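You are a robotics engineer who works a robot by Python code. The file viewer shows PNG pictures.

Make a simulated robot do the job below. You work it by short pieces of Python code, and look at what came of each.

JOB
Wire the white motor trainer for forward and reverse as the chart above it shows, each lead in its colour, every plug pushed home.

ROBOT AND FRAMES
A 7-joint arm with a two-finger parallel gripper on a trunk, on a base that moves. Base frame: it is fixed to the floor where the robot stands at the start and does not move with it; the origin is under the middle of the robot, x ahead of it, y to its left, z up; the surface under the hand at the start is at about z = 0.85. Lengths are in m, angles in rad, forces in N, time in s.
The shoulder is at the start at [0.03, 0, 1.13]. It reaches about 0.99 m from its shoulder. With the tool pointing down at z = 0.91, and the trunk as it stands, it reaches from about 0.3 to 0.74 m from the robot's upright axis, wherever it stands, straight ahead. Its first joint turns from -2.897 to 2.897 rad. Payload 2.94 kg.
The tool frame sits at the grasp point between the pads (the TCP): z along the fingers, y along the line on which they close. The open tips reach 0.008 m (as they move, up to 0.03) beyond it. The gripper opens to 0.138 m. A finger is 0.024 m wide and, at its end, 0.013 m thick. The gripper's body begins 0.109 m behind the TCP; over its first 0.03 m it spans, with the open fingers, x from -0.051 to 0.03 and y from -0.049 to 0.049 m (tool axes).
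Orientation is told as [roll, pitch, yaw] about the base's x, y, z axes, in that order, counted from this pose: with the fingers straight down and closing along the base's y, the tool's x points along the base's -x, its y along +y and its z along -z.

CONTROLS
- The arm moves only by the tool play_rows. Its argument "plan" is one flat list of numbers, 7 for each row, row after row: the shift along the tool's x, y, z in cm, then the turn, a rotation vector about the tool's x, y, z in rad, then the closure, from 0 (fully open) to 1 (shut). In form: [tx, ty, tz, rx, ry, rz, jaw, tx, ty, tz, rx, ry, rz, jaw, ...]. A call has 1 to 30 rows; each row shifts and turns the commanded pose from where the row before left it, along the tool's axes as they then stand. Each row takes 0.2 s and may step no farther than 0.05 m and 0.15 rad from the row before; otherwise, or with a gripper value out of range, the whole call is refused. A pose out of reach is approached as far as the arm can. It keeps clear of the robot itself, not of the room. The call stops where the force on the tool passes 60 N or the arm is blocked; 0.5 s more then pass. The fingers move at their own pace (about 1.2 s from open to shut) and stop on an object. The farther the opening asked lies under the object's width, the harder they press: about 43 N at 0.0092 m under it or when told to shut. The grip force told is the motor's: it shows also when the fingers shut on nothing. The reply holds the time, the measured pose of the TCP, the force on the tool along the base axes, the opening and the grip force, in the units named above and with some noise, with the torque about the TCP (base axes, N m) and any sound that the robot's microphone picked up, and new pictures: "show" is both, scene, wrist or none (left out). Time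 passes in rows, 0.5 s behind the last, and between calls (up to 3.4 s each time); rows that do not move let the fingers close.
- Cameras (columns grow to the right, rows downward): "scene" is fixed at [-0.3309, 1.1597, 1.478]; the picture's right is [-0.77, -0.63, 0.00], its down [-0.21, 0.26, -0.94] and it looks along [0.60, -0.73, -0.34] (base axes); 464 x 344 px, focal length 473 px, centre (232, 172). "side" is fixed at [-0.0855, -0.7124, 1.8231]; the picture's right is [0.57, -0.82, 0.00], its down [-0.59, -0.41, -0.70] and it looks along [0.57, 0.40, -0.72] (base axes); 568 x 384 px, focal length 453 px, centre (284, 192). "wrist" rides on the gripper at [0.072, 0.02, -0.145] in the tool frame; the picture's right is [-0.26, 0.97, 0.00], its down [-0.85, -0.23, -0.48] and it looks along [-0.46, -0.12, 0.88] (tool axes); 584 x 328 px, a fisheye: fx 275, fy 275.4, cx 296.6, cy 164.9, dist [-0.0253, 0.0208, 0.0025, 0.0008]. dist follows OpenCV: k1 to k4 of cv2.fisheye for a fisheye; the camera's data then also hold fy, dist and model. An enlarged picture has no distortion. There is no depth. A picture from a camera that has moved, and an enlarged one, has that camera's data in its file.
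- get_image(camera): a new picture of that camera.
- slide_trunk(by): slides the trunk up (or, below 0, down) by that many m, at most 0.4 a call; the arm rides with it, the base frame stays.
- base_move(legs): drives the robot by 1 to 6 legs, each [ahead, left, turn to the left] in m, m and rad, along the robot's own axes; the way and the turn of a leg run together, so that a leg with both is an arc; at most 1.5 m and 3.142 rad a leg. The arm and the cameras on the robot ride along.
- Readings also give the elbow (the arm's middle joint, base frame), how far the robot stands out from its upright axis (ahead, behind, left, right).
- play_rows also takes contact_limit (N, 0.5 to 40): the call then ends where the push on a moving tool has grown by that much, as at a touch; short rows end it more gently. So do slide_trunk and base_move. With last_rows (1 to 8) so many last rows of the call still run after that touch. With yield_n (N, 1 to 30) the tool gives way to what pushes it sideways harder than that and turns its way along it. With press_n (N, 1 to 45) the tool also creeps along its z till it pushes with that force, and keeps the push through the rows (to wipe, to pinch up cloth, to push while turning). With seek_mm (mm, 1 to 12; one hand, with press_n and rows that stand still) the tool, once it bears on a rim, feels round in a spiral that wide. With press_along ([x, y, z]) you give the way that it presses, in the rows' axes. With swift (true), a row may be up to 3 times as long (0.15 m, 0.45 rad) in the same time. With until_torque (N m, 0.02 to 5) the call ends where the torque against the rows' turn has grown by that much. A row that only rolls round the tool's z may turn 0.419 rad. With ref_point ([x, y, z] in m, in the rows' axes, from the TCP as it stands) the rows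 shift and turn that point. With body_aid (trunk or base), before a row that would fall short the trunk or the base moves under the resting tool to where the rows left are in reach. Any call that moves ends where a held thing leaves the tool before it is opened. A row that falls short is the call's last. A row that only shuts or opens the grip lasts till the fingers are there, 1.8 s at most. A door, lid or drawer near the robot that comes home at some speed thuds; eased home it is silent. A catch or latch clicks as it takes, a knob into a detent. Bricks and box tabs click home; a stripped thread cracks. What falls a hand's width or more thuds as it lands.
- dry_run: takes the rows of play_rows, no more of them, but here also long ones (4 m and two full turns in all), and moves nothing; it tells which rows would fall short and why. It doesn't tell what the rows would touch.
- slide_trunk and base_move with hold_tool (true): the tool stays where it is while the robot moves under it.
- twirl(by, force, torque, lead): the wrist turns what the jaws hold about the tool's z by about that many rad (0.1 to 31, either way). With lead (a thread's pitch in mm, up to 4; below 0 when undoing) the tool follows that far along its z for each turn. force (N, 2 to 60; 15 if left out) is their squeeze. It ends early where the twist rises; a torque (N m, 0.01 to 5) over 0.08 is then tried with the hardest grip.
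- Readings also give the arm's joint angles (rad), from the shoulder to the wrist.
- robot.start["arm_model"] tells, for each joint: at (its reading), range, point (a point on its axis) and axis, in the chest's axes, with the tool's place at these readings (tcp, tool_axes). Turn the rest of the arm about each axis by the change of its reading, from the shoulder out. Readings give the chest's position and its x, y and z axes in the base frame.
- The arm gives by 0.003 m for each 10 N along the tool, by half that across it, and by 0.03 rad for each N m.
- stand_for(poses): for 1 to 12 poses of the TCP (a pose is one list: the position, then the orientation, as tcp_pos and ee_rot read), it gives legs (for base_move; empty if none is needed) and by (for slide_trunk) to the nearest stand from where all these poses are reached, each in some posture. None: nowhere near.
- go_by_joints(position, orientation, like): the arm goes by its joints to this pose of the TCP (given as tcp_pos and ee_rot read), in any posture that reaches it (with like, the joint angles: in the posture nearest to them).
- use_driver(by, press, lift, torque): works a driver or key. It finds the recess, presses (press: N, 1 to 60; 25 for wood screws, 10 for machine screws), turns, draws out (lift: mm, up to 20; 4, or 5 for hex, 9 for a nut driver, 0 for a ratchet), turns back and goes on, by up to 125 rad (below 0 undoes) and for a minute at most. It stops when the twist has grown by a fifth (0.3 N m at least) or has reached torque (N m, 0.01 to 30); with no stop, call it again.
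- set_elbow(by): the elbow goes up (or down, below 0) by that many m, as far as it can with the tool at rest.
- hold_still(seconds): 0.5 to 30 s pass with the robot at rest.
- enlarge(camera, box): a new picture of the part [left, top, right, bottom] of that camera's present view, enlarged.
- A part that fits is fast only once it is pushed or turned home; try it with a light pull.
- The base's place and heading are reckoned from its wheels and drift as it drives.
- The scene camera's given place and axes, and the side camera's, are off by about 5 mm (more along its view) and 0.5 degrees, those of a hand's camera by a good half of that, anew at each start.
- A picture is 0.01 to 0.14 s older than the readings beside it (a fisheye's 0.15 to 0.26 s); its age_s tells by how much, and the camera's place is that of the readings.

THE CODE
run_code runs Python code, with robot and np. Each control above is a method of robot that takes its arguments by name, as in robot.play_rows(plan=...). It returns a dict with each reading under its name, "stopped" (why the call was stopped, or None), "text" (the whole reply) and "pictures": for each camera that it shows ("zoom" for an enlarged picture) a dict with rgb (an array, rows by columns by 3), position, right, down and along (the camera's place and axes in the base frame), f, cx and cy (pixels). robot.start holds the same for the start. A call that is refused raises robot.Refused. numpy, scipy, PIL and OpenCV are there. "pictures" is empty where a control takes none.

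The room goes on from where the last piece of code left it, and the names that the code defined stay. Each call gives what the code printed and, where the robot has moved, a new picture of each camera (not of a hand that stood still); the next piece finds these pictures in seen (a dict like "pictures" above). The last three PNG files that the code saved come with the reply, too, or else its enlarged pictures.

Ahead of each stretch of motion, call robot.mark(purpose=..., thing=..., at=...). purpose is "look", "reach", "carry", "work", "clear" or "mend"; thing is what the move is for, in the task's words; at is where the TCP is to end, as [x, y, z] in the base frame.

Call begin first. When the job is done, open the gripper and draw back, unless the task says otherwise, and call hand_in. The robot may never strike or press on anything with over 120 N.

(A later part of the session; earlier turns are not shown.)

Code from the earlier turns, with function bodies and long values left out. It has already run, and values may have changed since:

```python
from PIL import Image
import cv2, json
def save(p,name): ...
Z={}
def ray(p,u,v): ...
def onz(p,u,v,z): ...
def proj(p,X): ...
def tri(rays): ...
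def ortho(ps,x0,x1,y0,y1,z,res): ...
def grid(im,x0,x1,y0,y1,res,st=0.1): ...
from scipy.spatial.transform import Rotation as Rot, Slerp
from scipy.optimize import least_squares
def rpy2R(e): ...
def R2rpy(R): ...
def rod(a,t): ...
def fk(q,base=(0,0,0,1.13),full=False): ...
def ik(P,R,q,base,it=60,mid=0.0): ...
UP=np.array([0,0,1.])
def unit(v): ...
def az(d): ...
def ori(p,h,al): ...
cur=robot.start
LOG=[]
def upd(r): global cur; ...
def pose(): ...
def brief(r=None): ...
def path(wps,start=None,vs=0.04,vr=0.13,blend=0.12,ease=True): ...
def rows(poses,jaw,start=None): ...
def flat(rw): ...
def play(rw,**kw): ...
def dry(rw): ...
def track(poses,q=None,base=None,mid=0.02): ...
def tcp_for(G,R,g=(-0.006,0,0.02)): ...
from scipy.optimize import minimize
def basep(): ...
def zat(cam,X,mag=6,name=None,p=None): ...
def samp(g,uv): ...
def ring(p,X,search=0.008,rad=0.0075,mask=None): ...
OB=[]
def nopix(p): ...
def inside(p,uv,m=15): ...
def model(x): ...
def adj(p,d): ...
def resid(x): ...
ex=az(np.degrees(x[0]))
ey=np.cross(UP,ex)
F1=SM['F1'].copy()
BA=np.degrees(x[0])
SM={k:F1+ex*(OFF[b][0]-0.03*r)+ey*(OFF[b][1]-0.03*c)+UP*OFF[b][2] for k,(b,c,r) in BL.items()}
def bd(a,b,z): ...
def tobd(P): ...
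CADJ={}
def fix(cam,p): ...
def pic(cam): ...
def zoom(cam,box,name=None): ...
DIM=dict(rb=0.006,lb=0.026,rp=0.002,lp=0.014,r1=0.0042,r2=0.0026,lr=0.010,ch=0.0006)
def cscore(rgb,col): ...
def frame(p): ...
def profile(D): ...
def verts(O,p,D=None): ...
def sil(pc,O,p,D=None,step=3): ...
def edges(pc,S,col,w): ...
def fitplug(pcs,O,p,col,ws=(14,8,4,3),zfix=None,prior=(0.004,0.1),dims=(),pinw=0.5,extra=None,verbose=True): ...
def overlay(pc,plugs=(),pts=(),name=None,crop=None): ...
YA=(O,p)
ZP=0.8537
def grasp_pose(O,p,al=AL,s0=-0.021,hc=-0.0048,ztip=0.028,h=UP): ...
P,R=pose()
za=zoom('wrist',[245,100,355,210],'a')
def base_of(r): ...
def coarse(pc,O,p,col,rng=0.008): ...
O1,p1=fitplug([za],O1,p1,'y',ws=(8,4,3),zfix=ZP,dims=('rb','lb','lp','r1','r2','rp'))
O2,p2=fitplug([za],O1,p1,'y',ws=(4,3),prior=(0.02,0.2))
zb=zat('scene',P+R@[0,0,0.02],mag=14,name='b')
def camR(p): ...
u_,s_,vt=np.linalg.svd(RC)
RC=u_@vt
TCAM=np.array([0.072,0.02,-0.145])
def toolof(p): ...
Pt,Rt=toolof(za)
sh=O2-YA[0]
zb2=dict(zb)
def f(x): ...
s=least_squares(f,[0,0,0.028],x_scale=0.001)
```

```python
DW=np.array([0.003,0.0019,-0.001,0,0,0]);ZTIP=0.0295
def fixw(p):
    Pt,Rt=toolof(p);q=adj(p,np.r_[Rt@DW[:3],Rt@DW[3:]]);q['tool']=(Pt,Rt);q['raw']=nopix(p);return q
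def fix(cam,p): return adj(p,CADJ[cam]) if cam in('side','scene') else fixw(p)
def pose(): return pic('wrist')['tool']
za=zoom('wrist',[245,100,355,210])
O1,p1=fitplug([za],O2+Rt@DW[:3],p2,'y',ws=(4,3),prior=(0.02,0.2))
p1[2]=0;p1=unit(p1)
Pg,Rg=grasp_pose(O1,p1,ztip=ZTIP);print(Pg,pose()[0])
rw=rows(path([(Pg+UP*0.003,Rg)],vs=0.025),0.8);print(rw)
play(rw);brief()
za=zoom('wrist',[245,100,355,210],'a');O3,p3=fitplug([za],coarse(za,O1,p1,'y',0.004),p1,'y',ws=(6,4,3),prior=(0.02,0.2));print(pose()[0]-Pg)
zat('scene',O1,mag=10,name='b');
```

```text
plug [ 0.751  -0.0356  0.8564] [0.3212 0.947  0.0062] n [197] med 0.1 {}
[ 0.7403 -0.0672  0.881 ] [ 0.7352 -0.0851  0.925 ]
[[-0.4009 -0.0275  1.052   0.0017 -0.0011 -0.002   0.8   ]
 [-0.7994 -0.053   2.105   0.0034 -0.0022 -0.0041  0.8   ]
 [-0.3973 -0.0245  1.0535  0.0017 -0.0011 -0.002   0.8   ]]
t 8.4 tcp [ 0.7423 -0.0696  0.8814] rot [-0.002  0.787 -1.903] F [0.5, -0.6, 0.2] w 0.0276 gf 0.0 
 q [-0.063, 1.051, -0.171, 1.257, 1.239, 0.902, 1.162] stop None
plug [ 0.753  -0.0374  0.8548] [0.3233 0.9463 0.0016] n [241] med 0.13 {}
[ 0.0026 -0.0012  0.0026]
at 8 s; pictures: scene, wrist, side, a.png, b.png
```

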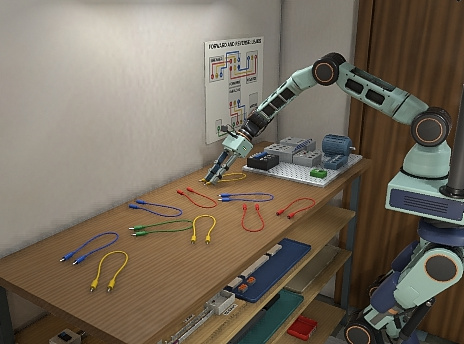

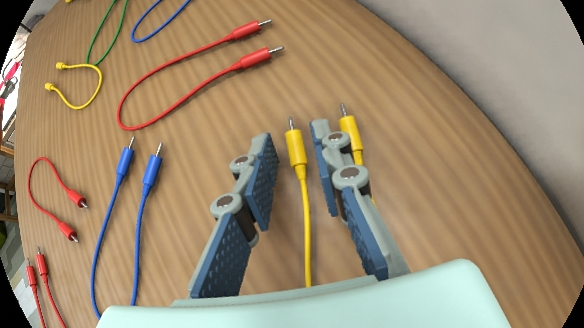

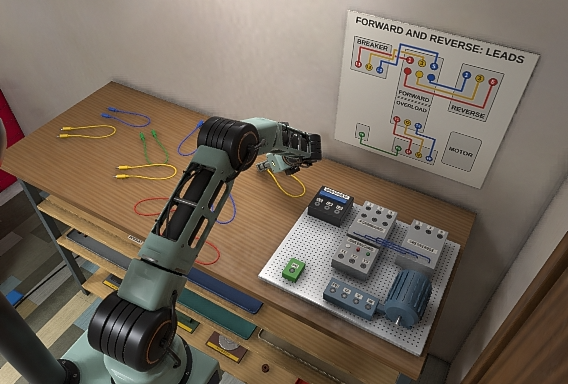

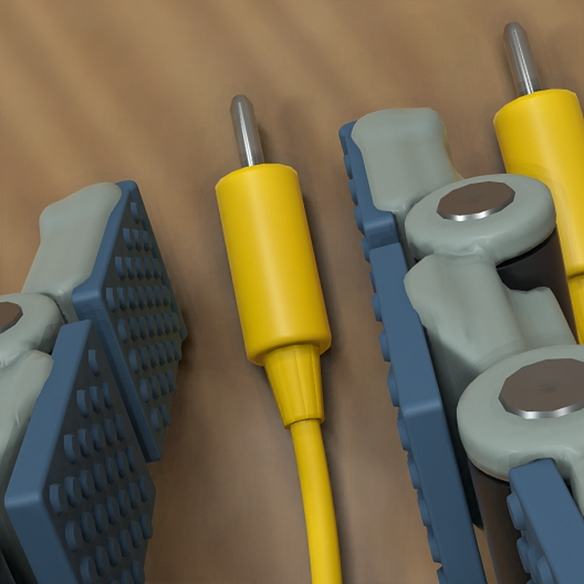

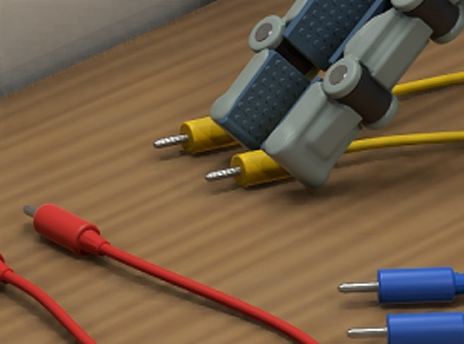

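```python
st=za['tool'];p3[2]=0;Pg,Rg=grasp_pose(O3,unit(p3),ztip=ZTIP);d=Pg-st[0];print(d)
ps=[(Pg+UP*z,st[1]) for z in (0.0015,0,-0.001,-0.002,-0.003,-0.004)]
r=play(rows(ps,0.8,st),contact_limit=2.5);print(r['text'])
za=zoom('wrist',[245,100,355,210],'a');O4,p4=fitplug([za],coarse(za,O3,p3,'y',0.005),p3,'y',ws=(6,4,3),prior=(0.02,0.2))
print('remaining',grasp_pose(O4,unit(p4*[1,1,0]),ztip=ZTIP)[0]-za['tool'][0])
zat('scene',O1,mag=10,name='b');
```

```text
[-0.0007 -0.0006 -0.0042]
STOPPED stopped in row 4: the force on the tool changed by as much as was asked; the commanded pose now lies on the row's line, as far along as the tool got
clock: 9.8
tcp_pos: [0.743, -0.07, 0.8796]
ee_rot: [-0.002, 0.787, -1.903]
ft_force: [-0.2, 0.6, 0.1]
moment: [0.01, 0.05, -0.03]
grip_width: 0.0276
grasp_force: 0.0
joint angles: [-0.061, 1.056, -0.169, 1.255, 1.241, 0.901, 1.159]
elbow: [0.3948, -0.2478, 1.2773]
joints allow a turn about the tool's z of: [1.745, -5.411]
trunk travel left (down, up): [-0.35, 0.103]
robot x, y, heading: [0.0412, -0.3066, 0.124]
stands out: [0.762, 0.283, 0.283, 0.283]
chest position: [0.04, -0.3059, 1.1291]
chest axes: [[0.9929, 0.1187, 0.0001], [-0.1187, 0.9929, 0.0], [-0.0001, 0.0, 1.0]]
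stopped in row 4: the force on the tool changed by as much as was asked; the commanded pose now lies on the row's line, as far along as the tool got
plug [ 0.7525 -0.0369  0.8544] [0.3255 0.9456 0.0038] n [244] med 0.17 {}
remaining [-0.0011 -0.0005 -0.0011]
at 10 s; pictures: scene, wrist, side, a.png, b.png
```

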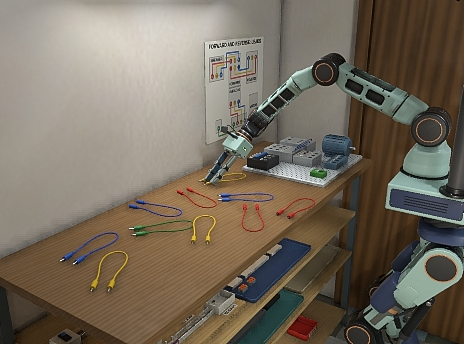

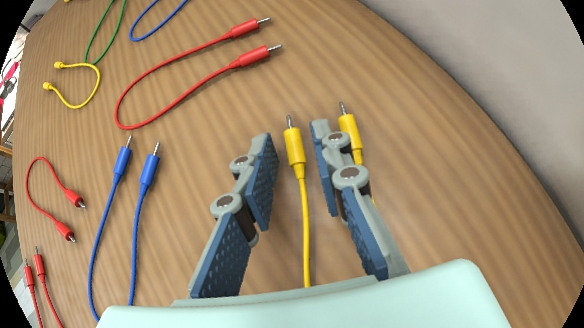

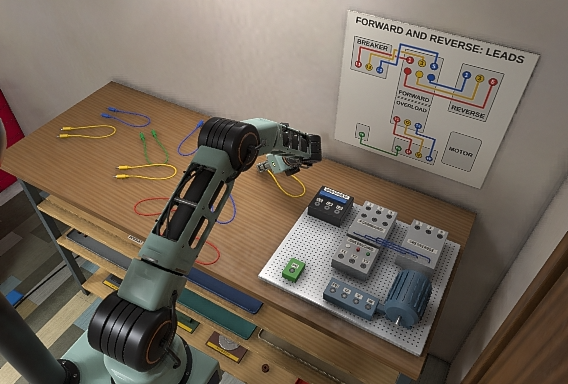

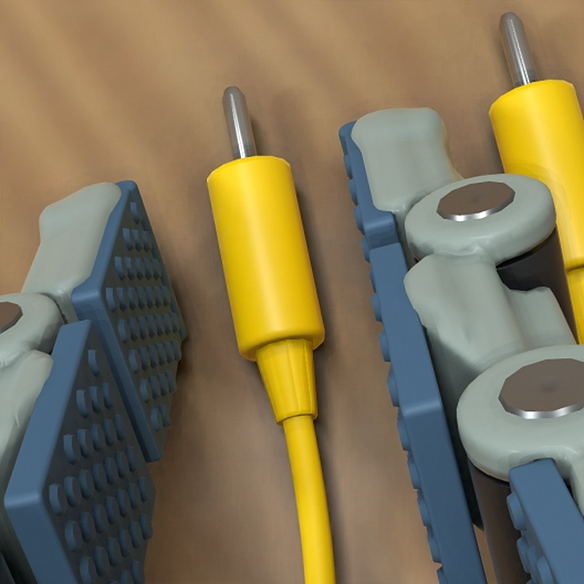

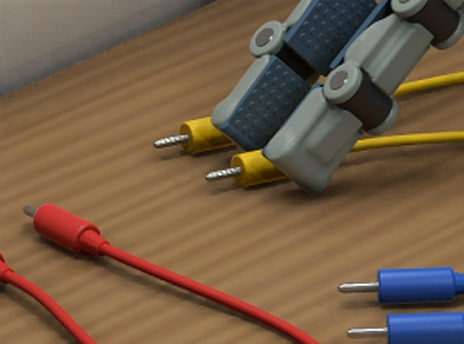

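```python
def inhand(O,p,tool): return tool[1].T@(O-tool[0]),tool[1].T@p
print('before',inhand(O4,p4,za['tool']))
r=play([[0,0,0,0,0,0,1]]);brief()
za=zoom('wrist',[245,100,355,210],'a');O5,p5=fitplug([za],coarse(za,O4,p4,'y',0.005),p4,'y',ws=(6,4,3),prior=(0.02,0.2));print(inhand(O5,p5,za['tool']))
overlay(za,[(O5,p5)],name='a');zat('scene',O1,mag=10,name='b');
```

```text
before (array([ 0.0048, -0.0008,  0.0412]), array([0.7091, 0.0015, 0.7051]))
t 10.6 tcp [ 0.743  -0.07    0.8796] rot [-0.003  0.785 -1.902] F [0.3, -0.3, 0.4] w 0.012 gf 42.2 
 q [-0.061, 1.056, -0.169, 1.255, 1.241, 0.901, 1.157] stop None
plug [ 0.7529 -0.0376  0.8555] [ 0.3265  0.9451 -0.0097] n [154] med 0.38 {}
(array([ 0.0052, -0.0002,  0.04  ]), array([0.6996, 0.0025, 0.7145]))
at 11 s; pictures: scene, wrist, side, a.png, b.png
```

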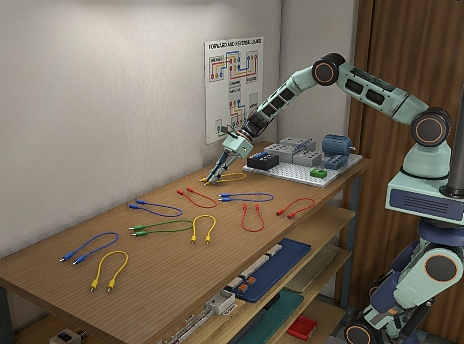

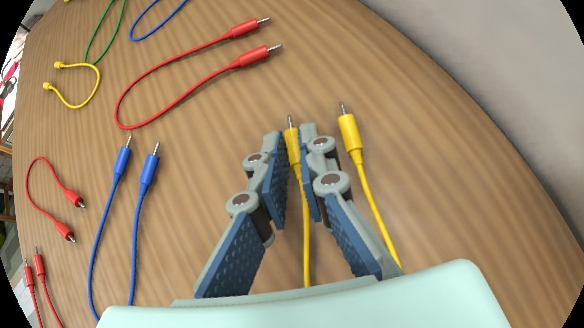

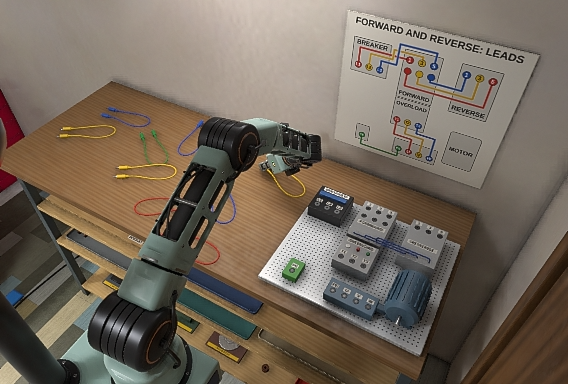

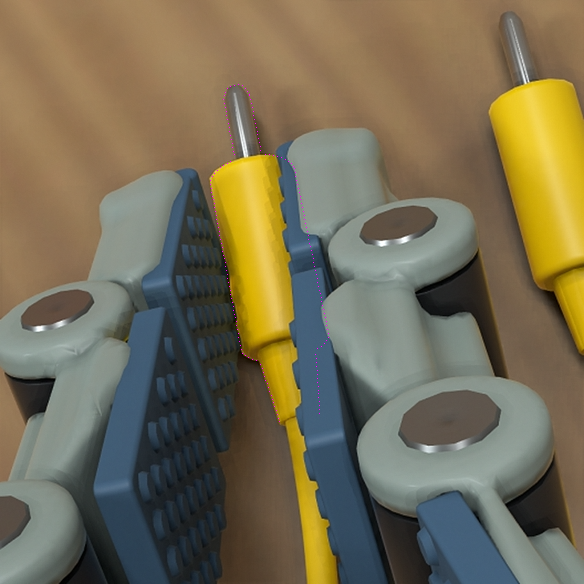

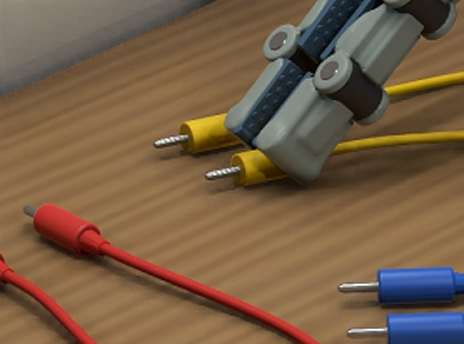

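```python
IH=(np.array([0.0050,0,0.0410]),unit([0.707,0,0.707]))
A=lambda n:adj(Z[n],CADJ['side' if n[0]=='d' else 'scene'])
for n,pts,z in (('d1',[(105,34),(293,104),(215,231),(17,153)],0.8995),('d1',[(365,124),(555,198),(247,318)],0.9055),('d2',[(325,116),(529,193),(225,315)],0.9055),('d3',[(279,79),(470,158)],0.8975),('d3',[(64,69),(138,99),(85,182),(10,149)],0.8815),('d3',[(281,177),(540,292),(231,260)],0.8875),('d1',[(95,64),(251,120),(244,137),(87,81)],0.908)):
    print(n,z,[tobd(onz(A(n),u,v,z))[:2].round(3) for u,v in pts])
wm=[p for v,k,p,uv in OB if v=='w1' and k=='PM'][0];wm=adj(wm,CADJ['w1'])
print('board corner',tobd(tri([ray(wm,36,320),ray(A('s2'),445,160)])[0]),'shaft',tobd(tri([ray(wm,69,350),ray(A('s2'),404,118)])[0]))
print('board FL',tobd(onz(A('s2'),220,324,0.860)),'BL',tobd(onz(A('s1'),14,244,0.860)))
print('button',tobd(tri([ray(A('d3'),422,19),ray(A('s2'),115,140)])[0]),'wire',tobd(tri([ray(A('d2'),413,354),ray(A('s2'),152,62)])[0]))
```

```text
d1 0.8995 [array([0.024, 0.15 ]), array([0.026, 0.052]), array([-0.065,  0.051]), array([-0.067,  0.151])]
d1 0.9055 [array([0.025, 0.016]), array([ 0.024, -0.076]), array([-0.109,  0.017])]
d2 0.9055 [array([ 0.024, -0.122]), array([ 0.025, -0.214]), array([-0.103, -0.121])]
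d3 0.8975 [array([-0.199,  0.016]), array([-0.196, -0.077])]
d3 0.8815 [array([-0.232,  0.11 ]), array([-0.231,  0.072]), array([-0.283,  0.072]), array([-0.284,  0.11 ])]
d3 0.8875 [array([-0.24 , -0.005]), array([-0.239, -0.128]), array([-0.29 , -0.005])]
d1 0.908 [array([-0.005,  0.142]), array([-0.002,  0.063]), array([-0.013,  0.061]), array([-0.017,  0.14 ])]
board corner [-0.3084 -0.2504  0.8616] shaft [-0.2953 -0.1864  0.9079]
board FL [-0.3048  0.1596  0.86  ] BL [0.04   0.1637 0.86  ]
button [-0.14   -0.0291  0.9047] wire [-0.0921 -0.195   0.9162]
at 11 s; pictures: none, as the robot has not moved
```

```python
BOX={'table':(-0.335,0.17,-0.265,1.13,0.80,0.85),'wall':(0.17,0.5,-1,2,0,2.5),'rwall':(-1,0.5,-0.8,-0.40,0,2.5),'board':(-0.308,0.042,-0.252,0.164,0.85,0.862),'brk':(-0.067,0.026,0.051,0.151,0.86,0.900),'lever':(-0.017,-0.002,0.061,0.142,0.9,0.909),'fwd':(-0.11,0.025,-0.076,0.017,0.86,0.906),'rev':(-0.11,0.025,-0.214,-0.121,0.86,0.906),'ovl':(-0.199,-0.11,-0.077,0.017,0.86,0.898),'btn':(-0.147,-0.133,-0.06,0.0,0.89,0.906),'wires':(-0.105,-0.085,-0.2,0.0,0.9,0.92),'pe':(-0.284,-0.231,0.072,0.11,0.86,0.882),'mb':(-0.29,-0.239,-0.128,-0.005,0.86,0.888),'motor':(-0.28,-0.135,-0.235,-0.138,0.86,0.957)}
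DONE={}
M2O=[0.,np.array([-0.003,0.004,0.002])]  # map -> robot frame: yaw about F1, shift
def m2o(P): return F1+rod((0,0,1),M2O[0])@(np.array(P)-F1)+M2O[1]
def o2m(P): return F1+(np.array(P)-M2O[1]-F1)@rod((0,0,1),M2O[0])
def handpts(w):
    o=[]
    for s in(-1,1):
        for x in(-0.0115,0,0.0115):
            for z,t in((0.0295,0.013),(0.015,0.013),(-0.002,0.02),(-0.03,0.022)):
                o+=[(x,s*w/2,z,0),(x,s*(w/2+t),z,0)]
            o+=[(x,s*(w/4+0.035),-0.07,0)]
    o+=[(x,y,z,0) for x in(-0.051,-0.01,0.03) for y in(-0.05,0,0.05) for z in(-0.109,-0.165)]
    o+=[(0.082,0.023,-0.16,0.028),(0,0,-0.2,0.045),(0,0,-0.272,0.055)]
    return np.array(o)
def clear(P,R,w=0.012,q=None,skip=(),tips=True,base=None):
    H=handpts(w)
    if not tips: H=H[H[:,2]<0.0]
    X=P+H[:,:3]@R.T;rad=H[:,3];lab=[tuple(h[:3].round(3).tolist()) for h in H]
    if q is not None:
        _,_,pts,_=fk(q,base or basep(),True);X=np.r_[X,[pts[3]+(pts[5]-pts[3])*t for t in(0,.3,.6,.8)]];rad=np.r_[rad,0.07,0.05,0.05,0.05];lab+=['arm']*4
    X=o2m(X);B=np.c_[(X-F1)@ex,(X-F1)@ey,X[:,2]];best=(9,)
    bx=dict(BOX)
    for k in DONE:
        c=tobd(SM[k]);bx['plug'+k]=(c[0]-0.006,c[0]+0.006,c[1]-0.006,c[1]+0.006,c[2],c[2]+0.037)
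    for n,b in bx.items():
        if n in skip: continue
        lo=np.array(b[::2]);hi=np.array(b[1::2]);d=np.maximum(lo-B,B-hi);d=np.linalg.norm(np.maximum(d,0),axis=1)+np.minimum(d.max(1),0)-rad
        if d.min()<best[0]: best=(round(float(d.min()),4),n,lab[d.argmin()])
    return best
def check(ps,w=0.012,verbose=False,tips=True):
    Q,E=track(ps,mid=0.0);c=[clear(P,R,w,q,tips=tips) for (P,R),q in zip(ps,Q)]
    i=int(np.argmin([x[0] for x in c]));print('rows',len(ps),'ik',E.max().round(4),'q_end',Q[-1].round(2),'max dq',np.abs(np.diff(Q,axis=0)).max().round(2) if len(Q)>1 else 0,'min clear',i,c[i],'end',c[-1])
    if verbose:
        for q,x in zip(Q,c): print(q.round(2),x)
def pose(): return fk(np.array(cur['joint angles']),basep())
def plug_pose(O,p,h,ih=None):
    """tool pose that puts the held plug's face centre at O, pin along p, hand on side h"""
    o,pt=ih or IH;ht=unit(np.cross([0,1,0],pt));ht=ht if ht[2]<0 else -ht
    p=unit(p);h=unit(h-(h@p)*p);R=np.c_[p,h,np.cross(p,h)]@np.c_[pt,ht,np.cross(pt,ht)].T
    return O-R@o,R
P,R=pose();S=m2o(SM['F3']);hF=az(180+BA)
Pe,Re=plug_pose(S+UP*0.045,-UP,hF)
sl=Slerp([0,1],Rot.from_matrix([R,Re]));Rm=lambda t:sl(t).as_matrix()
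wps=[(P+UP*0.05,Rm(0.03)),(np.array([0.715,-0.17,1.02]),Rm(0.45)),(np.array([0.715,-0.33,1.03]),Rm(0.9))]
ps=path(wps+[(Pe+UP*0.03+ey*0.02,Re),(Pe,Re)]);check(ps,verbose=True);dry(rows(ps,1))
```

```text
rows 22 ik 0.0001 q_end [ 0.94  0.64  0.6   1.86  0.78  0.04 -1.31] max dq 0.26 min clear 0 (0.0162, 'table', (-0.012, -0.019, 0.03)) end (0.0483, 'fwd', (0.012, -0.006, 0.03))
[-0.07  1.02 -0.19  1.26  1.21  0.92  1.18] (0.0162, 'table', (-0.012, -0.019, 0.03))
[-0.09  0.97 -0.22  1.26  1.15  0.94  1.17] (0.0402, 'table', (-0.012, -0.019, 0.03))
[-0.11  0.92 -0.25  1.27  1.09  0.95  1.14] (0.0576, 'table', (-0.012, -0.019, 0.03))
[-0.13  0.89 -0.27  1.28  1.03  0.95  1.07] (0.0682, 'table', (-0.012, -0.019, 0.03))
[-0.14  0.85 -0.3   1.3   0.97  0.95  1.01] (0.0788, 'table', (-0.012, -0.019, 0.03))
[-0.16  0.81 -0.32  1.32  0.91  0.94  0.93] (0.0898, 'table', (-0.012, -0.019, 0.03))
[-0.18  0.77 -0.34  1.35  0.85  0.93  0.86] (0.1011, 'table', (-0.012, -0.019, 0.03))
[-0.19  0.73 -0.36  1.38  0.8   0.9   0.78] (0.1129, 'table', (-0.012, -0.019, 0.03))
[-0.21  0.69 -0.37  1.41  0.75  0.87  0.69] (0.1213, 'brk', (-0.012, -0.019, 0.03))
[-0.21  0.65 -0.38  1.45  0.7   0.83  0.6 ] (0.1125, 'brk', (-0.012, -0.019, 0.03))
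[-0.21  0.62 -0.38  1.49  0.66  0.78  0.49] (0.102, 'lever', (-0.012, -0.019, 0.03))
[-0.2   0.59 -0.38  1.54  0.63  0.71  0.38] (0.092, 'lever', (-0.012, -0.019, 0.03))
[-0.18  0.56 -0.37  1.59  0.61  0.65  0.25] (0.0859, 'lever', (0.0, -0.019, 0.03))
[-0.15  0.54 -0.34  1.64  0.6   0.57  0.12] (0.0799, 'lever', (0.012, -0.019, 0.03))
[-0.11  0.51 -0.31  1.69  0.59  0.49 -0.03] (0.0795, 'lever', (0.012, -0.019, 0.03))
[-0.04  0.48 -0.25  1.74  0.6   0.41 -0.19] (0.0815, 'lever', (0.012, -0.019, 0.03))
[ 0.05  0.46 -0.17  1.78  0.63  0.33 -0.38] (0.0834, 'lever', (0.012, -0.019, 0.03))
[ 0.21  0.45 -0.03  1.82  0.69  0.25 -0.61] (0.0836, 'lever', (0.012, -0.019, 0.03))
[ 0.44  0.46  0.17  1.86  0.76  0.18 -0.87] (0.0839, 'lever', (0.012, 0.006, 0.03))
[ 0.69  0.51  0.38  1.87  0.8   0.12 -1.1 ] (0.0765, 'fwd', (0.012, -0.019, 0.03))
[ 0.9   0.59  0.56  1.87  0.79  0.07 -1.27] (0.0644, 'fwd', (0.012, -0.019, 0.03))
[ 0.94  0.64  0.6   1.86  0.78  0.04 -1.31] (0.0483, 'fwd', (0.012, -0.006, 0.03))
every row is in reach
at 11 s; pictures: scene, wrist, side
```

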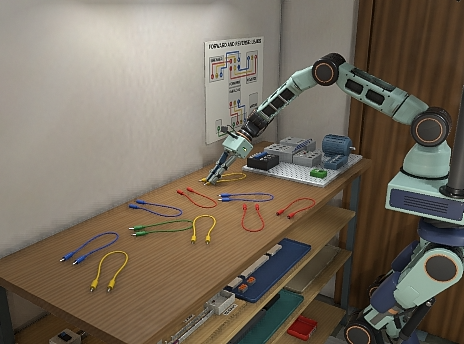

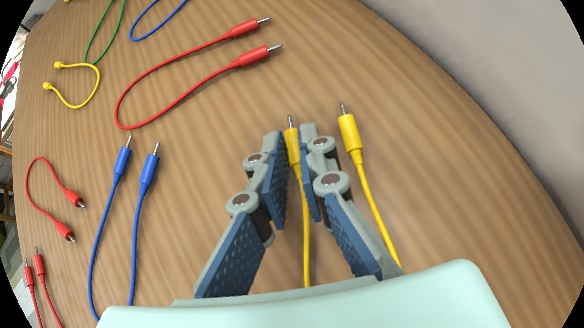

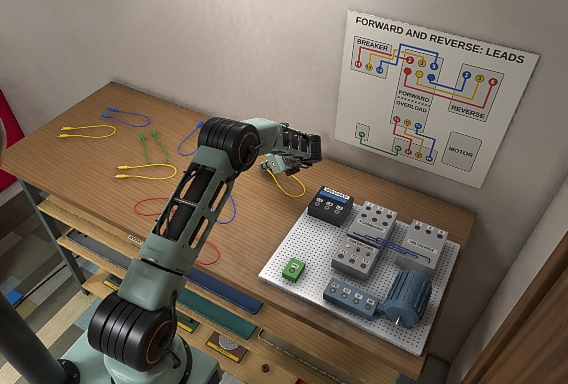

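```python
robot.mark(purpose='carry',thing='yellow lead, first plug to FORWARD 3',at=list(map(float,Pe)))
rw=rows(ps,1);play(rw[:17]);brief()
zoom('scene',[200,85,320,200],'a');
```

```text
t 14.4 tcp [ 0.7157 -0.3108  1.0324] rot [ 0.243 -0.591 -0.293] F [-0.4, -0.2, -0.9] w 0.012 gf 42.6 
 q [0.061, 0.454, -0.154, 1.778, 0.559, 0.332, -0.312] stop None
at 15 s; pictures: scene, wrist, side, a.png
```

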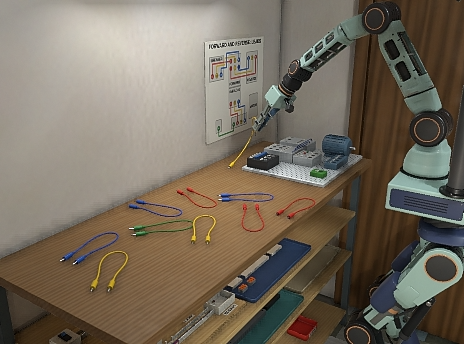

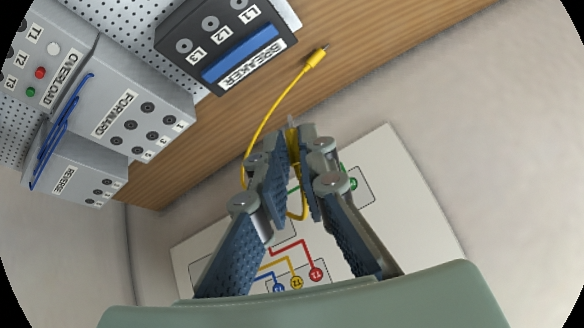

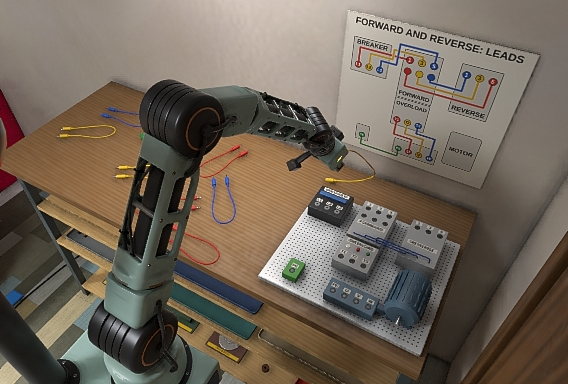

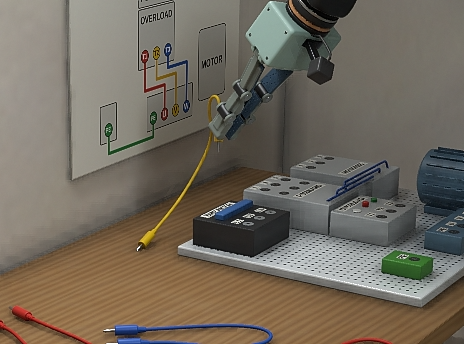

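```python
ca=zoom('scene',[218,110,298,170],'a');cb=zoom('side',[305,135,400,199],'b');cc=zoom('wrist',[190,30,390,230],'c')
```

```text
at 15 s; pictures: a.png, b.png, c.png
```

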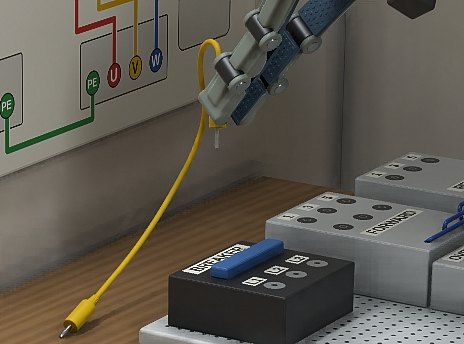

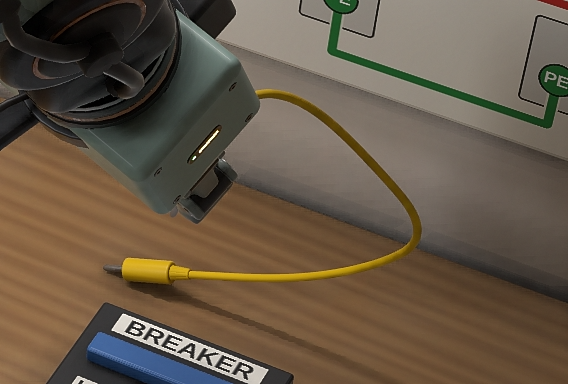

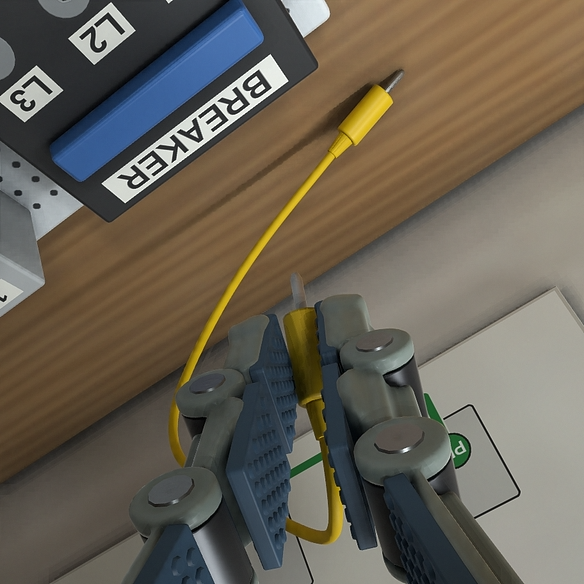

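```python
def dens(pl,n=300):
    pl=np.array(pl,float);s=np.r_[0,np.cumsum(np.linalg.norm(np.diff(pl,axis=0),axis=1))];u=np.linspace(0,s[-1],n);return np.array([np.interp(u,s,pl[:,k]) for k in range(pl.shape[1])]).T
sideP=[(258,93),(285,96),(310,108),(335,127),(365,158),(395,190),(412,212),(417,232),(410,247),(385,260),(350,271),(300,277),(250,277),(190,274)]
scP=dens([(219,70),(219,55),(216,45),(208,42),(202,52),(201,75),(204,105),(200,135),(188,163),(170,196),(150,230),(125,263),(97,296)])
C3=[]
for uv in sideP:
    c=[tri([ray(cb,*uv),ray(ca,*w)]) for w in scP];e=np.array([x[1][0] for x in c])
    idx=[i for i in range(len(e)) if e[i]<0.002 and e[i]==e[max(0,i-5):i+6].min()]
    print(uv,[(i,tobd(c[i][0]).round(3),round(e[i],4)) for i in idx])
tip=tri([ray(cb,104,268),ray(ca,61,337)]);bk=tri([ray(cb,190,274),ray(ca,97,296)]);print(tobd(tip[0]),tobd(bk[0]),tip[1])
P,R=pose();print('held back',tobd(o2m(P+R@(IH[0]-IH[1]*0.036))),R@IH[1])
```

```text
(258, 93) [(30, array([0.032, 0.09 , 1.051]), np.float64(0.0))]
(285, 96) [(33, array([0.039, 0.08 , 1.048]), np.float64(0.0))]
(310, 108) [(26, array([0.041, 0.069, 1.045]), np.float64(0.0001)), (44, array([0.049, 0.071, 1.037]), np.float64(0.0001))]
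(335, 127) [(17, array([0.044, 0.057, 1.036]), np.float64(0.0001)), (55, array([0.056, 0.061, 1.026]), np.float64(0.0001))]
(365, 158) [(0, array([0.051, 0.043, 1.019]), np.float64(0.0005)), (73, array([0.063, 0.047, 1.008]), np.float64(0.0001))]
(395, 190) [(91, array([0.07 , 0.032, 0.99 ]), np.float64(0.0001))]
(412, 212) [(107, array([0.077, 0.024, 0.975]), np.float64(0.0))]
(417, 232) [(124, array([0.081, 0.021, 0.96 ]), np.float64(0.0))]
(410, 247) [(145, array([0.087, 0.024, 0.944]), np.float64(0.0001))]
(385, 260) [(172, array([0.091, 0.036, 0.926]), np.float64(0.0))]
(350, 271) [(202, array([0.094, 0.053, 0.909]), np.float64(0.0))]
(300, 277) [(236, array([0.096, 0.077, 0.891]), np.float64(0.0))]
(250, 277) [(266, array([0.096, 0.103, 0.879]), np.float64(0.0))]
(190, 274) [(299, array([0.095, 0.134, 0.867]), np.float64(0.0001))]
[0.0946 0.1811 0.8492] [0.0952 0.1343 0.8667] [0.00018885465202554572, 0.00018885465202570092]
held back [0.018  0.0998 1.0294] [-0.1455  0.2236 -0.9638]
at 15 s; pictures: none, as the robot has not moved
```

```python
import time
def skew(v):
    K=np.zeros(v.shape[:-1]+(3,3));K[...,0,1]=-v[...,2];K[...,0,2]=v[...,1];K[...,1,0]=v[...,2];K[...,1,2]=-v[...,0];K[...,2,0]=-v[...,1];K[...,2,1]=v[...,0];return K
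RB=np.c_[ex,ey,UP];OB0=np.array([F1[0],F1[1],0])
def boxsd(X,lo,hi):
    c=(lo+hi)/2;h=(hi-lo)/2;q=np.abs(X[:,None]-c)-h;sg=np.sign(X[:,None]-c+1e-12);o=np.maximum(q,0);no=np.linalg.norm(o,axis=2)
    d=no+np.minimum(q.max(2),0);n=np.where(no[...,None]>0,o/(no[...,None]+1e-12),np.eye(3)[q.argmax(2)])*sg;return d,n
HB=np.array([(-0.012,0.012,0.006,0.022,-0.04,0.0295),(-0.012,0.012,-0.022,-0.006,-0.04,0.0295),(-0.012,0.012,0.012,0.035,-0.11,-0.04),(-0.012,0.012,-0.035,-0.012,-0.11,-0.04),(-0.051,0.03,-0.05,0.05,-0.17,-0.109),(0.06,0.10,0.003,0.043,-0.18,-0.14)])
PAR=dict(Lg=0.07,mp=0.25,gj=0.8,f=1.0,mu=0.6)
class Rod:
    """everything in board coordinates; link 0 is the first plug, the last link the second"""
    def __init__(s,pl,N=20,par=None):
        s.par=dict(par or PAR);from scipy.interpolate import splprep,splev
        pl=np.array(pl,float);tck,_=splprep(pl[1:-1].T,s=len(pl)*0.0006**2);c=dens(np.array(splev(np.linspace(0,1,300),tck)).T,N+1)
        t=np.r_[[pl[1]-pl[0]],np.diff(c,axis=0),[pl[-1]-pl[-2]]];s.l=np.r_[0,np.linalg.norm(t[1:-1],axis=1),0.05];t[:,2]=0;t/=np.linalg.norm(t,axis=1)[:,None]
        s.R=np.stack([t,np.cross(UP,t),np.tile(UP,(N+2,1))],2);s.x0=c[0].copy();s.x0[2]=ZP;s.N=N
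        s.th0=Rot.from_matrix(np.swapaxes(s.R[:-1],1,2)@s.R[1:]).as_rotvec()
        s.pj=np.r_[np.repeat(np.arange(1,N+1),2),[N+1]*4];s.ps=np.r_[np.repeat(s.l[1:-1],2)*np.tile([0.5,1],N),0.012,0.023,0.034,0.048];s.pr=np.r_[[0.002]*(2*N),0.006,0.006,0.006,0.002]
    def copy(s): import copy;return copy.deepcopy(s)
    def nodes(s): return s.x0+np.r_[[[0,0,0]],np.cumsum(s.R[1:,:,0]*s.l[1:,None],0)]
    def pts(s): return s.nodes()[s.pj-1]+s.R[s.pj,:,0]*s.ps[:,None]
    def jac(s,j,r):
        A=-skew(s.R[1:,:,0]*s.l[1:,None]);J=A[None]*(np.arange(1,s.N+2)[None]<j[:,None])[...,None,None];J[np.arange(len(j)),j-1]=-skew(r)
        return J.transpose(0,2,1,3).reshape(len(j),3,-1)
    def free(s): t=s.R[-1,:,0];return s.nodes()[-2]+t*0.036,t
    def step(s,x0,R0_,hand=None,end=None,it=12,boxes=None):
        p=s.par;N=s.N;EI=p['Lg']**3;k=EI/s.l[1]*np.array([p['gj'],1,1]);Xp=s.pts();Rp=s.R.copy()
        s.x0=np.array(x0);s.R[0]=R0_;w=np.r_[np.repeat(s.l[1:-1]/2,2),np.array([0.3,0.3,0.3,0.1])*p['mp']];kc=600.
        bx=boxes if boxes is not None else simboxes();lo=bx[:,::2];hi=bx[:,1::2];n=3*(N+1);Nf=getattr(s,'Nf',np.zeros(len(w)));nrm=getattr(s,'nrm',np.tile(UP,(len(w),1)))
        for _ in range(it):
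            X=s.pts();arm=s.R[s.pj,:,0]*s.ps[:,None];J=s.jac(s.pj,arm);g=(w[:,None]*J[:,2]).sum(0);H=np.zeros((n,n))
            th=Rot.from_matrix(np.swapaxes(s.R[:-1],1,2)@s.R[1:]).as_rotvec();e=th-p['f']*s.th0;Rm=s.R[:-1]@Rot.from_rotvec(th/2).as_matrix()
            M=np.einsum('nij,nj->ni',Rm,k*e);G=M.copy();G[:-1]-=M[1:];g+=G.ravel();K=np.einsum('nij,j,nkj->nik',Rm,k,Rm)
            for i in range(N+1):
                a=3*i;H[a:a+3,a:a+3]+=K[i]
                if i: H[a-3:a,a-3:a]+=K[i];H[a-3:a,a:a+3]-=K[i];H[a:a+3,a-3:a]-=K[i]
            d,nn=boxsd(X,lo,hi)
            if hand is not None:
                d2,n2=boxsd((X-hand[0])@hand[1],HB[:,::2],HB[:,1::2]);
                if end is not None: d2[-6:]=1
                d=np.c_[d,d2];nn=np.concatenate([nn,n2@hand[1].T],1)
            pen=s.pr[:,None]-d;I,Bi=np.nonzero(pen>-0.0003);Nn=np.zeros(len(w))
            if len(I):
                Jn=np.einsum('ci,cin->cn',nn[I,Bi],J[I]);pe=np.clip(pen[I,Bi]+0.0003,0,0.002);kk=kc*np.where(I>=2*N,1,0.3);g-=(kk*pe)@Jn;H+=(Jn.T*kk)@Jn
                st=Bi<len(bx);np.add.at(Nn,I[st],(kk*pe)[st]);nrm[I[st]]=nn[I,Bi][st]
            Nf=0.6*Nf+0.4*np.minimum(Nn,0.5);I=np.nonzero(Nf>1e-4)[0]
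            if len(I):
                off=-nrm[I]*s.pr[I,None];Jc=s.jac(s.pj[I],arm[I]+off);dr=Rot.from_matrix(s.R[s.pj[I]]@np.swapaxes(Rp[s.pj[I]],1,2)).as_rotvec()
                D=X[I]-Xp[I]+np.cross(dr,off);T=np.eye(3)-nrm[I][:,:,None]*nrm[I][:,None];D=np.einsum('cij,cj->ci',T,D);Jt=T@Jc
                ww=p['mu']*Nf[I]/np.sqrt((D**2).sum(1)+0.0002**2);g+=np.einsum('c,ci,cin->n',ww,D,Jt);Jw=(Jt*np.sqrt(ww)[:,None,None]).reshape(-1,n);H+=Jw.T@Jw
            if end is not None:
                Je=s.jac(np.array([N+1]),np.zeros((1,3)))[0];de=s.nodes()[-2]-end[0];g+=2000*de@Je;H+=2000*Je.T@Je
                dr=Rot.from_matrix(s.R[-1]@end[1].T).as_rotvec();g[-3:]+=1.0*dr;H[-3:,-3:]+=np.eye(3)
            Jw=(J*np.sqrt(w*14)[:,None,None]).reshape(-1,n);H+=Jw.T@Jw+np.eye(n)*0.003
            dq=-np.linalg.solve(H,g);dq*=min(1,0.25/np.abs(dq).max());s.R[1:]=Rot.from_rotvec(dq.reshape(-1,3)).as_matrix()@s.R[1:]
        s.Nf=Nf;s.nrm=nrm
def simboxes():
    b=[(x if n!='table' else x[:4]+(0.7,ZP-0.006)) for n,x in BOX.items() if n not in('rwall','btn')]
    for k in DONE: c=tobd(SM[k]);b.append((c[0]-0.006,c[0]+0.006,c[1]-0.006,c[1]+0.006,c[2],c[2]+0.03))
    return np.array(b)
def tob(P,R): return tobd(o2m(P)),RB.T@rod((0,0,1),-M2O[0])@R
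def simulate(rd,poses,sub=3,which=0,hand=True,hist=None,it=10):
    """poses: tool poses (robot frame), the first is where the plug is gripped now"""
    pb=[tob(*p) for p in poses];P0,Ra=pb[0];bx=simboxes()
    x,Rr=(rd.x0,rd.R[0]) if which==0 else (rd.nodes()[-2],rd.R[-1]);xl=Ra.T@(x-P0);Rl=Ra.T@Rr
    for (Pa,Ra),(Pb,Rb) in zip(pb[:-1],pb[1:]):
        rv=Rot.from_matrix(Rb@Ra.T).as_rotvec()
        for t in np.arange(1,sub+1)/sub:
            P=Pa+(Pb-Pa)*t;R=Rot.from_rotvec(rv*t).as_matrix()@Ra
            if which==0: rd.step(P+R@xl,R@Rl,(P,R) if hand else None,it=it,boxes=bx)
            else: rd.step(rd.x0,rd.R[0].copy(),(P,R) if hand else None,end=(P+R@xl,R@Rl),it=it,boxes=bx)
        if hist is not None: hist.append(np.r_[[rd.x0-rd.R[0][:,0]*0.036],rd.nodes()])
    return rd
def o_px(c,r): return np.array([0.95-r*0.00125,0.85-c*0.00125,ZP])
pl=np.array([tobd(o_px(*q)) for q in [(712,159),(747,172),(765,183),(790,199),(815,208),(835,210),(852,204),(861,190),(858,173),(845,162),(820,154),(790,148),(758,140),(722,127)]]);pl+=tobd(YA[0]-YA[1]*0.036)-pl[1]
YApl=pl;G0=fk(np.array(LOG[4]['joint angles']),base_of(LOG[4]))
ob=np.array([(0.032,0.09,1.051),(0.039,0.08,1.048),(0.049,0.071,1.037),(0.056,0.061,1.026),(0.063,0.047,1.008),(0.07,0.032,0.99),(0.077,0.024,0.975),(0.081,0.021,0.96),(0.087,0.024,0.944),(0.091,0.036,0.926),(0.094,0.053,0.909),(0.096,0.077,0.891),(0.096,0.103,0.879),(0.095,0.134,0.867),(0.0946,0.181,0.85)])
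ps1=[G0]+ps[:17]+[ps[16]]*2
def score(rd,ob): c=dens(rd.nodes(),200);return np.sqrt((np.linalg.norm(ob[:,None]-c,axis=2).min(1)**2).mean())
t=time.time();rd=Rod(pl);print(rd.l.sum()-0.05);simulate(rd,ps1);print(time.time()-t,score(rd,ob));print(rd.nodes()[::2].round(3))
```

```text
0.320419952244009
2.0907394886016846 0.059674564871948124
[[0.016 0.101 1.026]
 [0.045 0.095 1.028]
 [0.065 0.1   1.004]
 [0.076 0.108 0.974]
 [0.082 0.117 0.944]
 [0.085 0.13  0.915]
 [0.085 0.154 0.895]
 [0.084 0.184 0.883]
 [0.084 0.215 0.874]
 [0.084 0.246 0.865]
 [0.086 0.277 0.858]]
at 15 s; pictures: none, as the robot has not moved
```

```python
import os;print(os.cpu_count())
def step(s,x0,R0_,hand=None,end=None,it=12,boxes=None):
        p=s.par;N=s.N;EI=p['Lg']**3;k=EI/s.l[1]*np.array([p['gj'],1,1]);Xp=s.pts();Rp=s.R.copy()
        thp=Rot.from_matrix(np.swapaxes(s.R[:-1],1,2)@s.R[1:]).as_rotvec();my=p.get('my',0)
        s.x0=np.array(x0);s.R[0]=R0_;w=np.r_[np.repeat(s.l[1:-1]/2,2),np.array([0.3,0.3,0.3,0.1])*p['mp']];kc=600.
        bx=boxes if boxes is not None else simboxes();lo=bx[:,::2];hi=bx[:,1::2];n=3*(N+1);Nf=getattr(s,'Nf',np.zeros(len(w)));nrm=getattr(s,'nrm',np.tile(UP,(len(w),1)));ii=np.arange(N+1)
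        for itn in range(it):
            X=s.pts();arm=s.R[s.pj,:,0]*s.ps[:,None];J=s.jac(s.pj,arm);g=(w[:,None]*J[:,2]).sum(0)
            th=Rot.from_matrix(np.swapaxes(s.R[:-1],1,2)@s.R[1:]).as_rotvec();e=th-p['f']*s.th0;Rm=s.R[:-1]@Rot.from_rotvec(th/2).as_matrix()
            kf=my/np.sqrt((th-thp)**2+(0.03 if itn<2 else 0.004)**2)
            M=np.einsum('nij,nj->ni',Rm,k*e+kf*(th-thp));G=M.copy();G[:-1]-=M[1:];g+=G.ravel();K=np.einsum('nij,nj,nkj->nik',Rm,k+kf,Rm)
            H=np.zeros((N+1,3,N+1,3));H[ii,:,ii]=K;H[ii[:-1],:,ii[:-1]]+=K[1:];H[ii[:-1],:,ii[1:]]=-K[1:];H[ii[1:],:,ii[:-1]]=-K[1:];H=H.reshape(n,n)
            d,nn=boxsd(X,lo,hi)
            if hand is not None:
                d2,n2=boxsd((X-hand[0])@hand[1],HB[:,::2],HB[:,1::2]);
                if end is not None: d2[-6:]=1
                d=np.c_[d,d2];nn=np.concatenate([nn,n2@hand[1].T],1)
            pen=s.pr[:,None]-d;I,Bi=np.nonzero(pen>-0.0003);Nn=np.zeros(len(w))
            if len(I):
                Jn=np.einsum('ci,cin->cn',nn[I,Bi],J[I]);pe=np.clip(pen[I,Bi]+0.0003,0,0.002);kk=kc*np.where(I>=2*N,0.3,0.1);g-=(kk*pe)@Jn;H+=(Jn.T*kk)@Jn
                st=Bi<len(bx);np.add.at(Nn,I[st],(kk*pe)[st]);nrm[I[st]]=nn[I,Bi][st]
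            Nf=0.6*Nf+0.4*np.minimum(Nn,0.5);I=np.nonzero(Nf>1e-4)[0]
            if len(I):
                off=-nrm[I]*s.pr[I,None];Jc=s.jac(s.pj[I],arm[I]+off);dr=Rot.from_matrix(s.R[s.pj[I]]@np.swapaxes(Rp[s.pj[I]],1,2)).as_rotvec()
                D=X[I]-Xp[I]+np.cross(dr,off);T=np.eye(3)-nrm[I][:,:,None]*nrm[I][:,None];D=np.einsum('cij,cj->ci',T,D);Jt=T@Jc
                ww=p['mu']*Nf[I]/np.sqrt((D**2).sum(1)+0.0003**2);g+=np.einsum('c,ci,cin->n',ww,D,Jt);Jw=(Jt*np.sqrt(ww)[:,None,None]).reshape(-1,n);H+=Jw.T@Jw
            if end is not None:
                Je=s.jac(np.array([N+1]),np.zeros((1,3)))[0];de=s.nodes()[-2]-end[0];g+=2000*de@Je;H+=2000*Je.T@Je
                dr=Rot.from_matrix(s.R[-1]@end[1].T).as_rotvec();g[-3:]+=1.0*dr;H[-3:,-3:]+=np.eye(3)
            Jw=(J*np.sqrt(w*14)[:,None,None]).reshape(-1,n);H+=Jw.T@Jw+np.eye(n)*0.003
            dq=-np.linalg.solve(H,g);dq*=min(1,0.25/np.abs(dq).max());s.R[1:]=Rot.from_rotvec(dq.reshape(-1,3)).as_matrix()@s.R[1:]
        s.Nf=Nf;s.nrm=nrm
Rod.step=step
for par in [dict(Lg=.1,mp=.15,f=1,my=0),dict(Lg=.07,mp=.05,f=1,my=0),dict(Lg=.05,mp=.15,f=0,my=.004),dict(Lg=.05,mp=.15,f=0,my=.01),dict(Lg=.07,mp=.15,f=0,my=.015),dict(Lg=.06,mp=.15,f=1,my=.005),dict(Lg=.06,mp=.15,f=1,my=.012),dict(Lg=.13,mp=.25,f=1,my=0)]:
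    t=time.time();rd=Rod(pl,par={**PAR,**par});simulate(rd,ps1);print(par,round(time.time()-t,1),score(rd,ob).round(4),rd.nodes()[[2,10,-1]].round(3).tolist())
```

```text
2
{'Lg': 0.1, 'mp': 0.15, 'f': 1, 'my': 0} 1.8 0.0312 [[0.034, 0.08, 1.041], [0.122, 0.034, 0.977], [0.082, 0.188, 0.848]]
{'Lg': 0.07, 'mp': 0.05, 'f': 1, 'my': 0} 1.8 0.028 [[0.035, 0.077, 1.025], [0.064, 0.054, 0.907], [0.088, 0.247, 0.852]]
{'Lg': 0.05, 'mp': 0.15, 'f': 0, 'my': 0.004} 1.9 0.0556 [[0.038, 0.086, 1.013], [0.061, 0.133, 0.902], [0.093, 0.329, 0.854]]
{'Lg': 0.05, 'mp': 0.15, 'f': 0, 'my': 0.01} 1.8 0.0425 [[0.038, 0.084, 1.015], [0.07, 0.104, 0.9], [0.084, 0.303, 0.851]]
{'Lg': 0.07, 'mp': 0.15, 'f': 0, 'my': 0.015} 1.8 0.0501 [[0.043, 0.088, 1.025], [0.095, 0.125, 0.925], [0.092, 0.318, 0.849]]
{'Lg': 0.06, 'mp': 0.15, 'f': 1, 'my': 0.005} 1.7 0.0482 [[0.039, 0.085, 1.017], [0.068, 0.112, 0.899], [0.088, 0.311, 0.851]]
{'Lg': 0.06, 'mp': 0.15, 'f': 1, 'my': 0.012} 1.8 0.0505 [[0.04, 0.088, 1.015], [0.082, 0.123, 0.904], [0.088, 0.322, 0.85]]
{'Lg': 0.13, 'mp': 0.25, 'f': 1, 'my': 0} 1.7 0.0499 [[0.029, 0.083, 1.049], [0.138, 0.057, 1.051], [0.075, 0.088, 0.862]]
at 15 s; pictures: none, as the robot has not moved
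```

```python
def score2(rd,ob): return np.hypot(score(rd,ob),0.4*np.linalg.norm(rd.nodes()[-1]-ob[-1]))
res=[]
def obj(v):
    par={**PAR,'Lg':v[0]*0.1,'mp':abs(v[1])*0.2,'gj':abs(v[2]),'f':v[3],'my':0};rd=Rod(pl,par=par);simulate(rd,ps1,sub=2);s=score2(rd,ob);res.append((s,par,rd));return s
t=time.time();o=minimize(obj,[0.88,0.7,0.8,1.0],method='Nelder-Mead',options=dict(maxfev=45,initial_simplex=[[0.88,0.7,0.8,1.0],[0.78,0.4,0.8,1],[0.88,0.4,0.8,1],[0.88,0.7,1.4,1],[0.92,0.7,0.8,0.8]]));print(time.time()-t)
res.sort(key=lambda x:x[0])
for s,par,rd in res[:4]: print(round(s,4),{k:round(float(v),3) for k,v in par.items()})
print(res[0][2].nodes()[::2].round(3),res[0][2].nodes()[-1])
```

```text
54.293832540512085
0.0144 {'Lg': 0.086, 'mp': 0.068, 'gj': 0.904, 'f': 1.091, 'mu': 0.6, 'my': 0.0}
0.0147 {'Lg': 0.087, 'mp': 0.073, 'gj': 0.833, 'f': 1.072, 'mu': 0.6, 'my': 0.0}
0.0147 {'Lg': 0.087, 'mp': 0.072, 'gj': 0.752, 'f': 1.009, 'mu': 0.6, 'my': 0.0}
0.015 {'Lg': 0.085, 'mp': 0.072, 'gj': 0.952, 'f': 1.108, 'mu': 0.6, 'my': 0.0}
[[0.016 0.101 1.026]
 [0.032 0.076 1.034]
 [0.048 0.053 1.019]
 [0.061 0.035 0.995]
 [0.073 0.021 0.97 ]
 [0.089 0.018 0.943]
 [0.1   0.037 0.92 ]
 [0.099 0.066 0.907]
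 [0.092 0.095 0.897]
 [0.087 0.125 0.884]
 [0.084 0.154 0.871]] [0.0823 0.1985 0.8488]
at 15 s; pictures: none, as the robot has not moved
```

```python
PAR=dict(Lg=0.087,mp=0.075,gj=0.8,f=1.0,mu=0.6,my=0.0)
rd1=Rod(pl);simulate(rd1,ps1)
COL={'y':(230,190,0),'r':(220,30,30),'b':(40,80,220),'g':(20,150,40),'k':(0,0,0),'m':(200,0,200),'c':(0,170,170)}
def topview(curves,title='',sc=800,ar=(-0.36,0.18),br=(-0.28,0.47)):
    im=np.full((int((ar[1]-ar[0])*sc),int((br[1]-br[0])*sc),3),255,np.uint8);px=lambda a,b:(int((br[1]-b)*sc),int((ar[1]-a)*sc))
    for n,b in BOX.items(): cv2.rectangle(im,px(b[0],b[2]),px(b[1],b[3]),(150,150,150),1)
    for k,v in SM.items(): cv2.circle(im,px(*tobd(v)[:2]),5,(0,0,0),1)
    for c,col,th in curves:
        cv2.polylines(im,[np.array([px(a,b) for a,b,_ in c])],False,COL[col],th,cv2.LINE_AA)
        if th>1: cv2.line(im,px(*c[-2][:2]),px(*c[-1][:2]),COL[col],7)
    cv2.putText(im,title,(5,15),0,0.5,(0,0,0),1);return im
def sheet(ims,name,nc=2):
    while len(ims)%nc: ims=ims+[ims[0]*0+255]
    Image.fromarray(np.vstack([np.hstack(ims[i:i+nc]) for i in range(0,len(ims),nc)])).save(name+'.png')
def hp(a,b,z,azm=180,ih=None): return plug_pose(m2o(bd(a,b,z)),-UP,az(azm+BA+np.degrees(M2O[0])),ih)
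def sp(k,dz,azm=180,ih=None): c=tobd(SM[k]);return hp(c[0],c[1],c[2]+dz,azm,ih)
def trial(rd,wps,title,which=0,col='y',start=None,others=()):
    st=start or pose();ps=path(wps,start=st);r2=rd.copy();h=[];simulate(r2,[st]+ps+[ps[-1]]*3,sub=2,hist=h,which=which)
    O,t=r2.free();print(title,'rows',len(ps),'free',O.round(3),'az',np.degrees(np.arctan2(t[1],t[0])).round(),'el',np.degrees(np.arcsin(t[2])).round(),'zmax',h[-1][:,2].max().round(3))
    return r2,ps,topview(list(others)+[(np.array([x[0 if which==0 else -1] for x in h]),'k',1),(np.array([x[-1] for x in h]),'c',1),(h[-1],col,2)],title)
c=[trial(rd1,[sp('F3',0.045),sp('F3',0)],'F3 direct'),
trial(rd1,[sp('L2',0.045),sp('L2',0)],'L2 direct'),
trial(rd1,[hp(-0.03,0.16,1.09),hp(-0.12,0.24,1.08),hp(-0.12,0.2,0.97),sp('L2',0.045),sp('L2',0)],'L2 via left'),
trial(rd1,[hp(-0.03,0.12,1.12),hp(-0.2,0.12,1.12),hp(-0.2,0.08,0.99),sp('F3',0.055),sp('F3',0)],'F3 via front'),
trial(rd1,[hp(-0.03,0.12,1.10,220),hp(-0.12,0.14,1.08,230),sp('L2',0.06,220),sp('L2',0,220)],'L2 az220'),
trial(rd1,[hp(-0.03,0.12,1.12,200),hp(-0.18,0.08,1.12,230),hp(-0.14,0.03,1.0,230),sp('F3',0.055,220),sp('F3',0,220)],'F3 az220')]
sheet([x[2] for x in c],'a')
```

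```text
F3 direct rows 6 free [0.078 0.157 0.853] az 93.0 el -3.0 zmax 0.96
L2 direct rows 5 free [0.082 0.19  0.854] az 75.0 el -1.0 zmax 0.95
L2 via left rows 15 free [-0.05   0.196  0.856] az 134.0 el -34.0 zmax 0.973
F3 via front rows 20 free [-0.045  0.078  0.908] az 148.0 el 5.0 zmax 0.968
L2 az220 rows 16 free [0.048 0.155 0.853] az 93.0 el -7.0 zmax 0.949
F3 az220 rows 19 free [0.052 0.123 0.854] az 110.0 el -1.0 zmax 0.955
at 15 s; pictures: a.png
```

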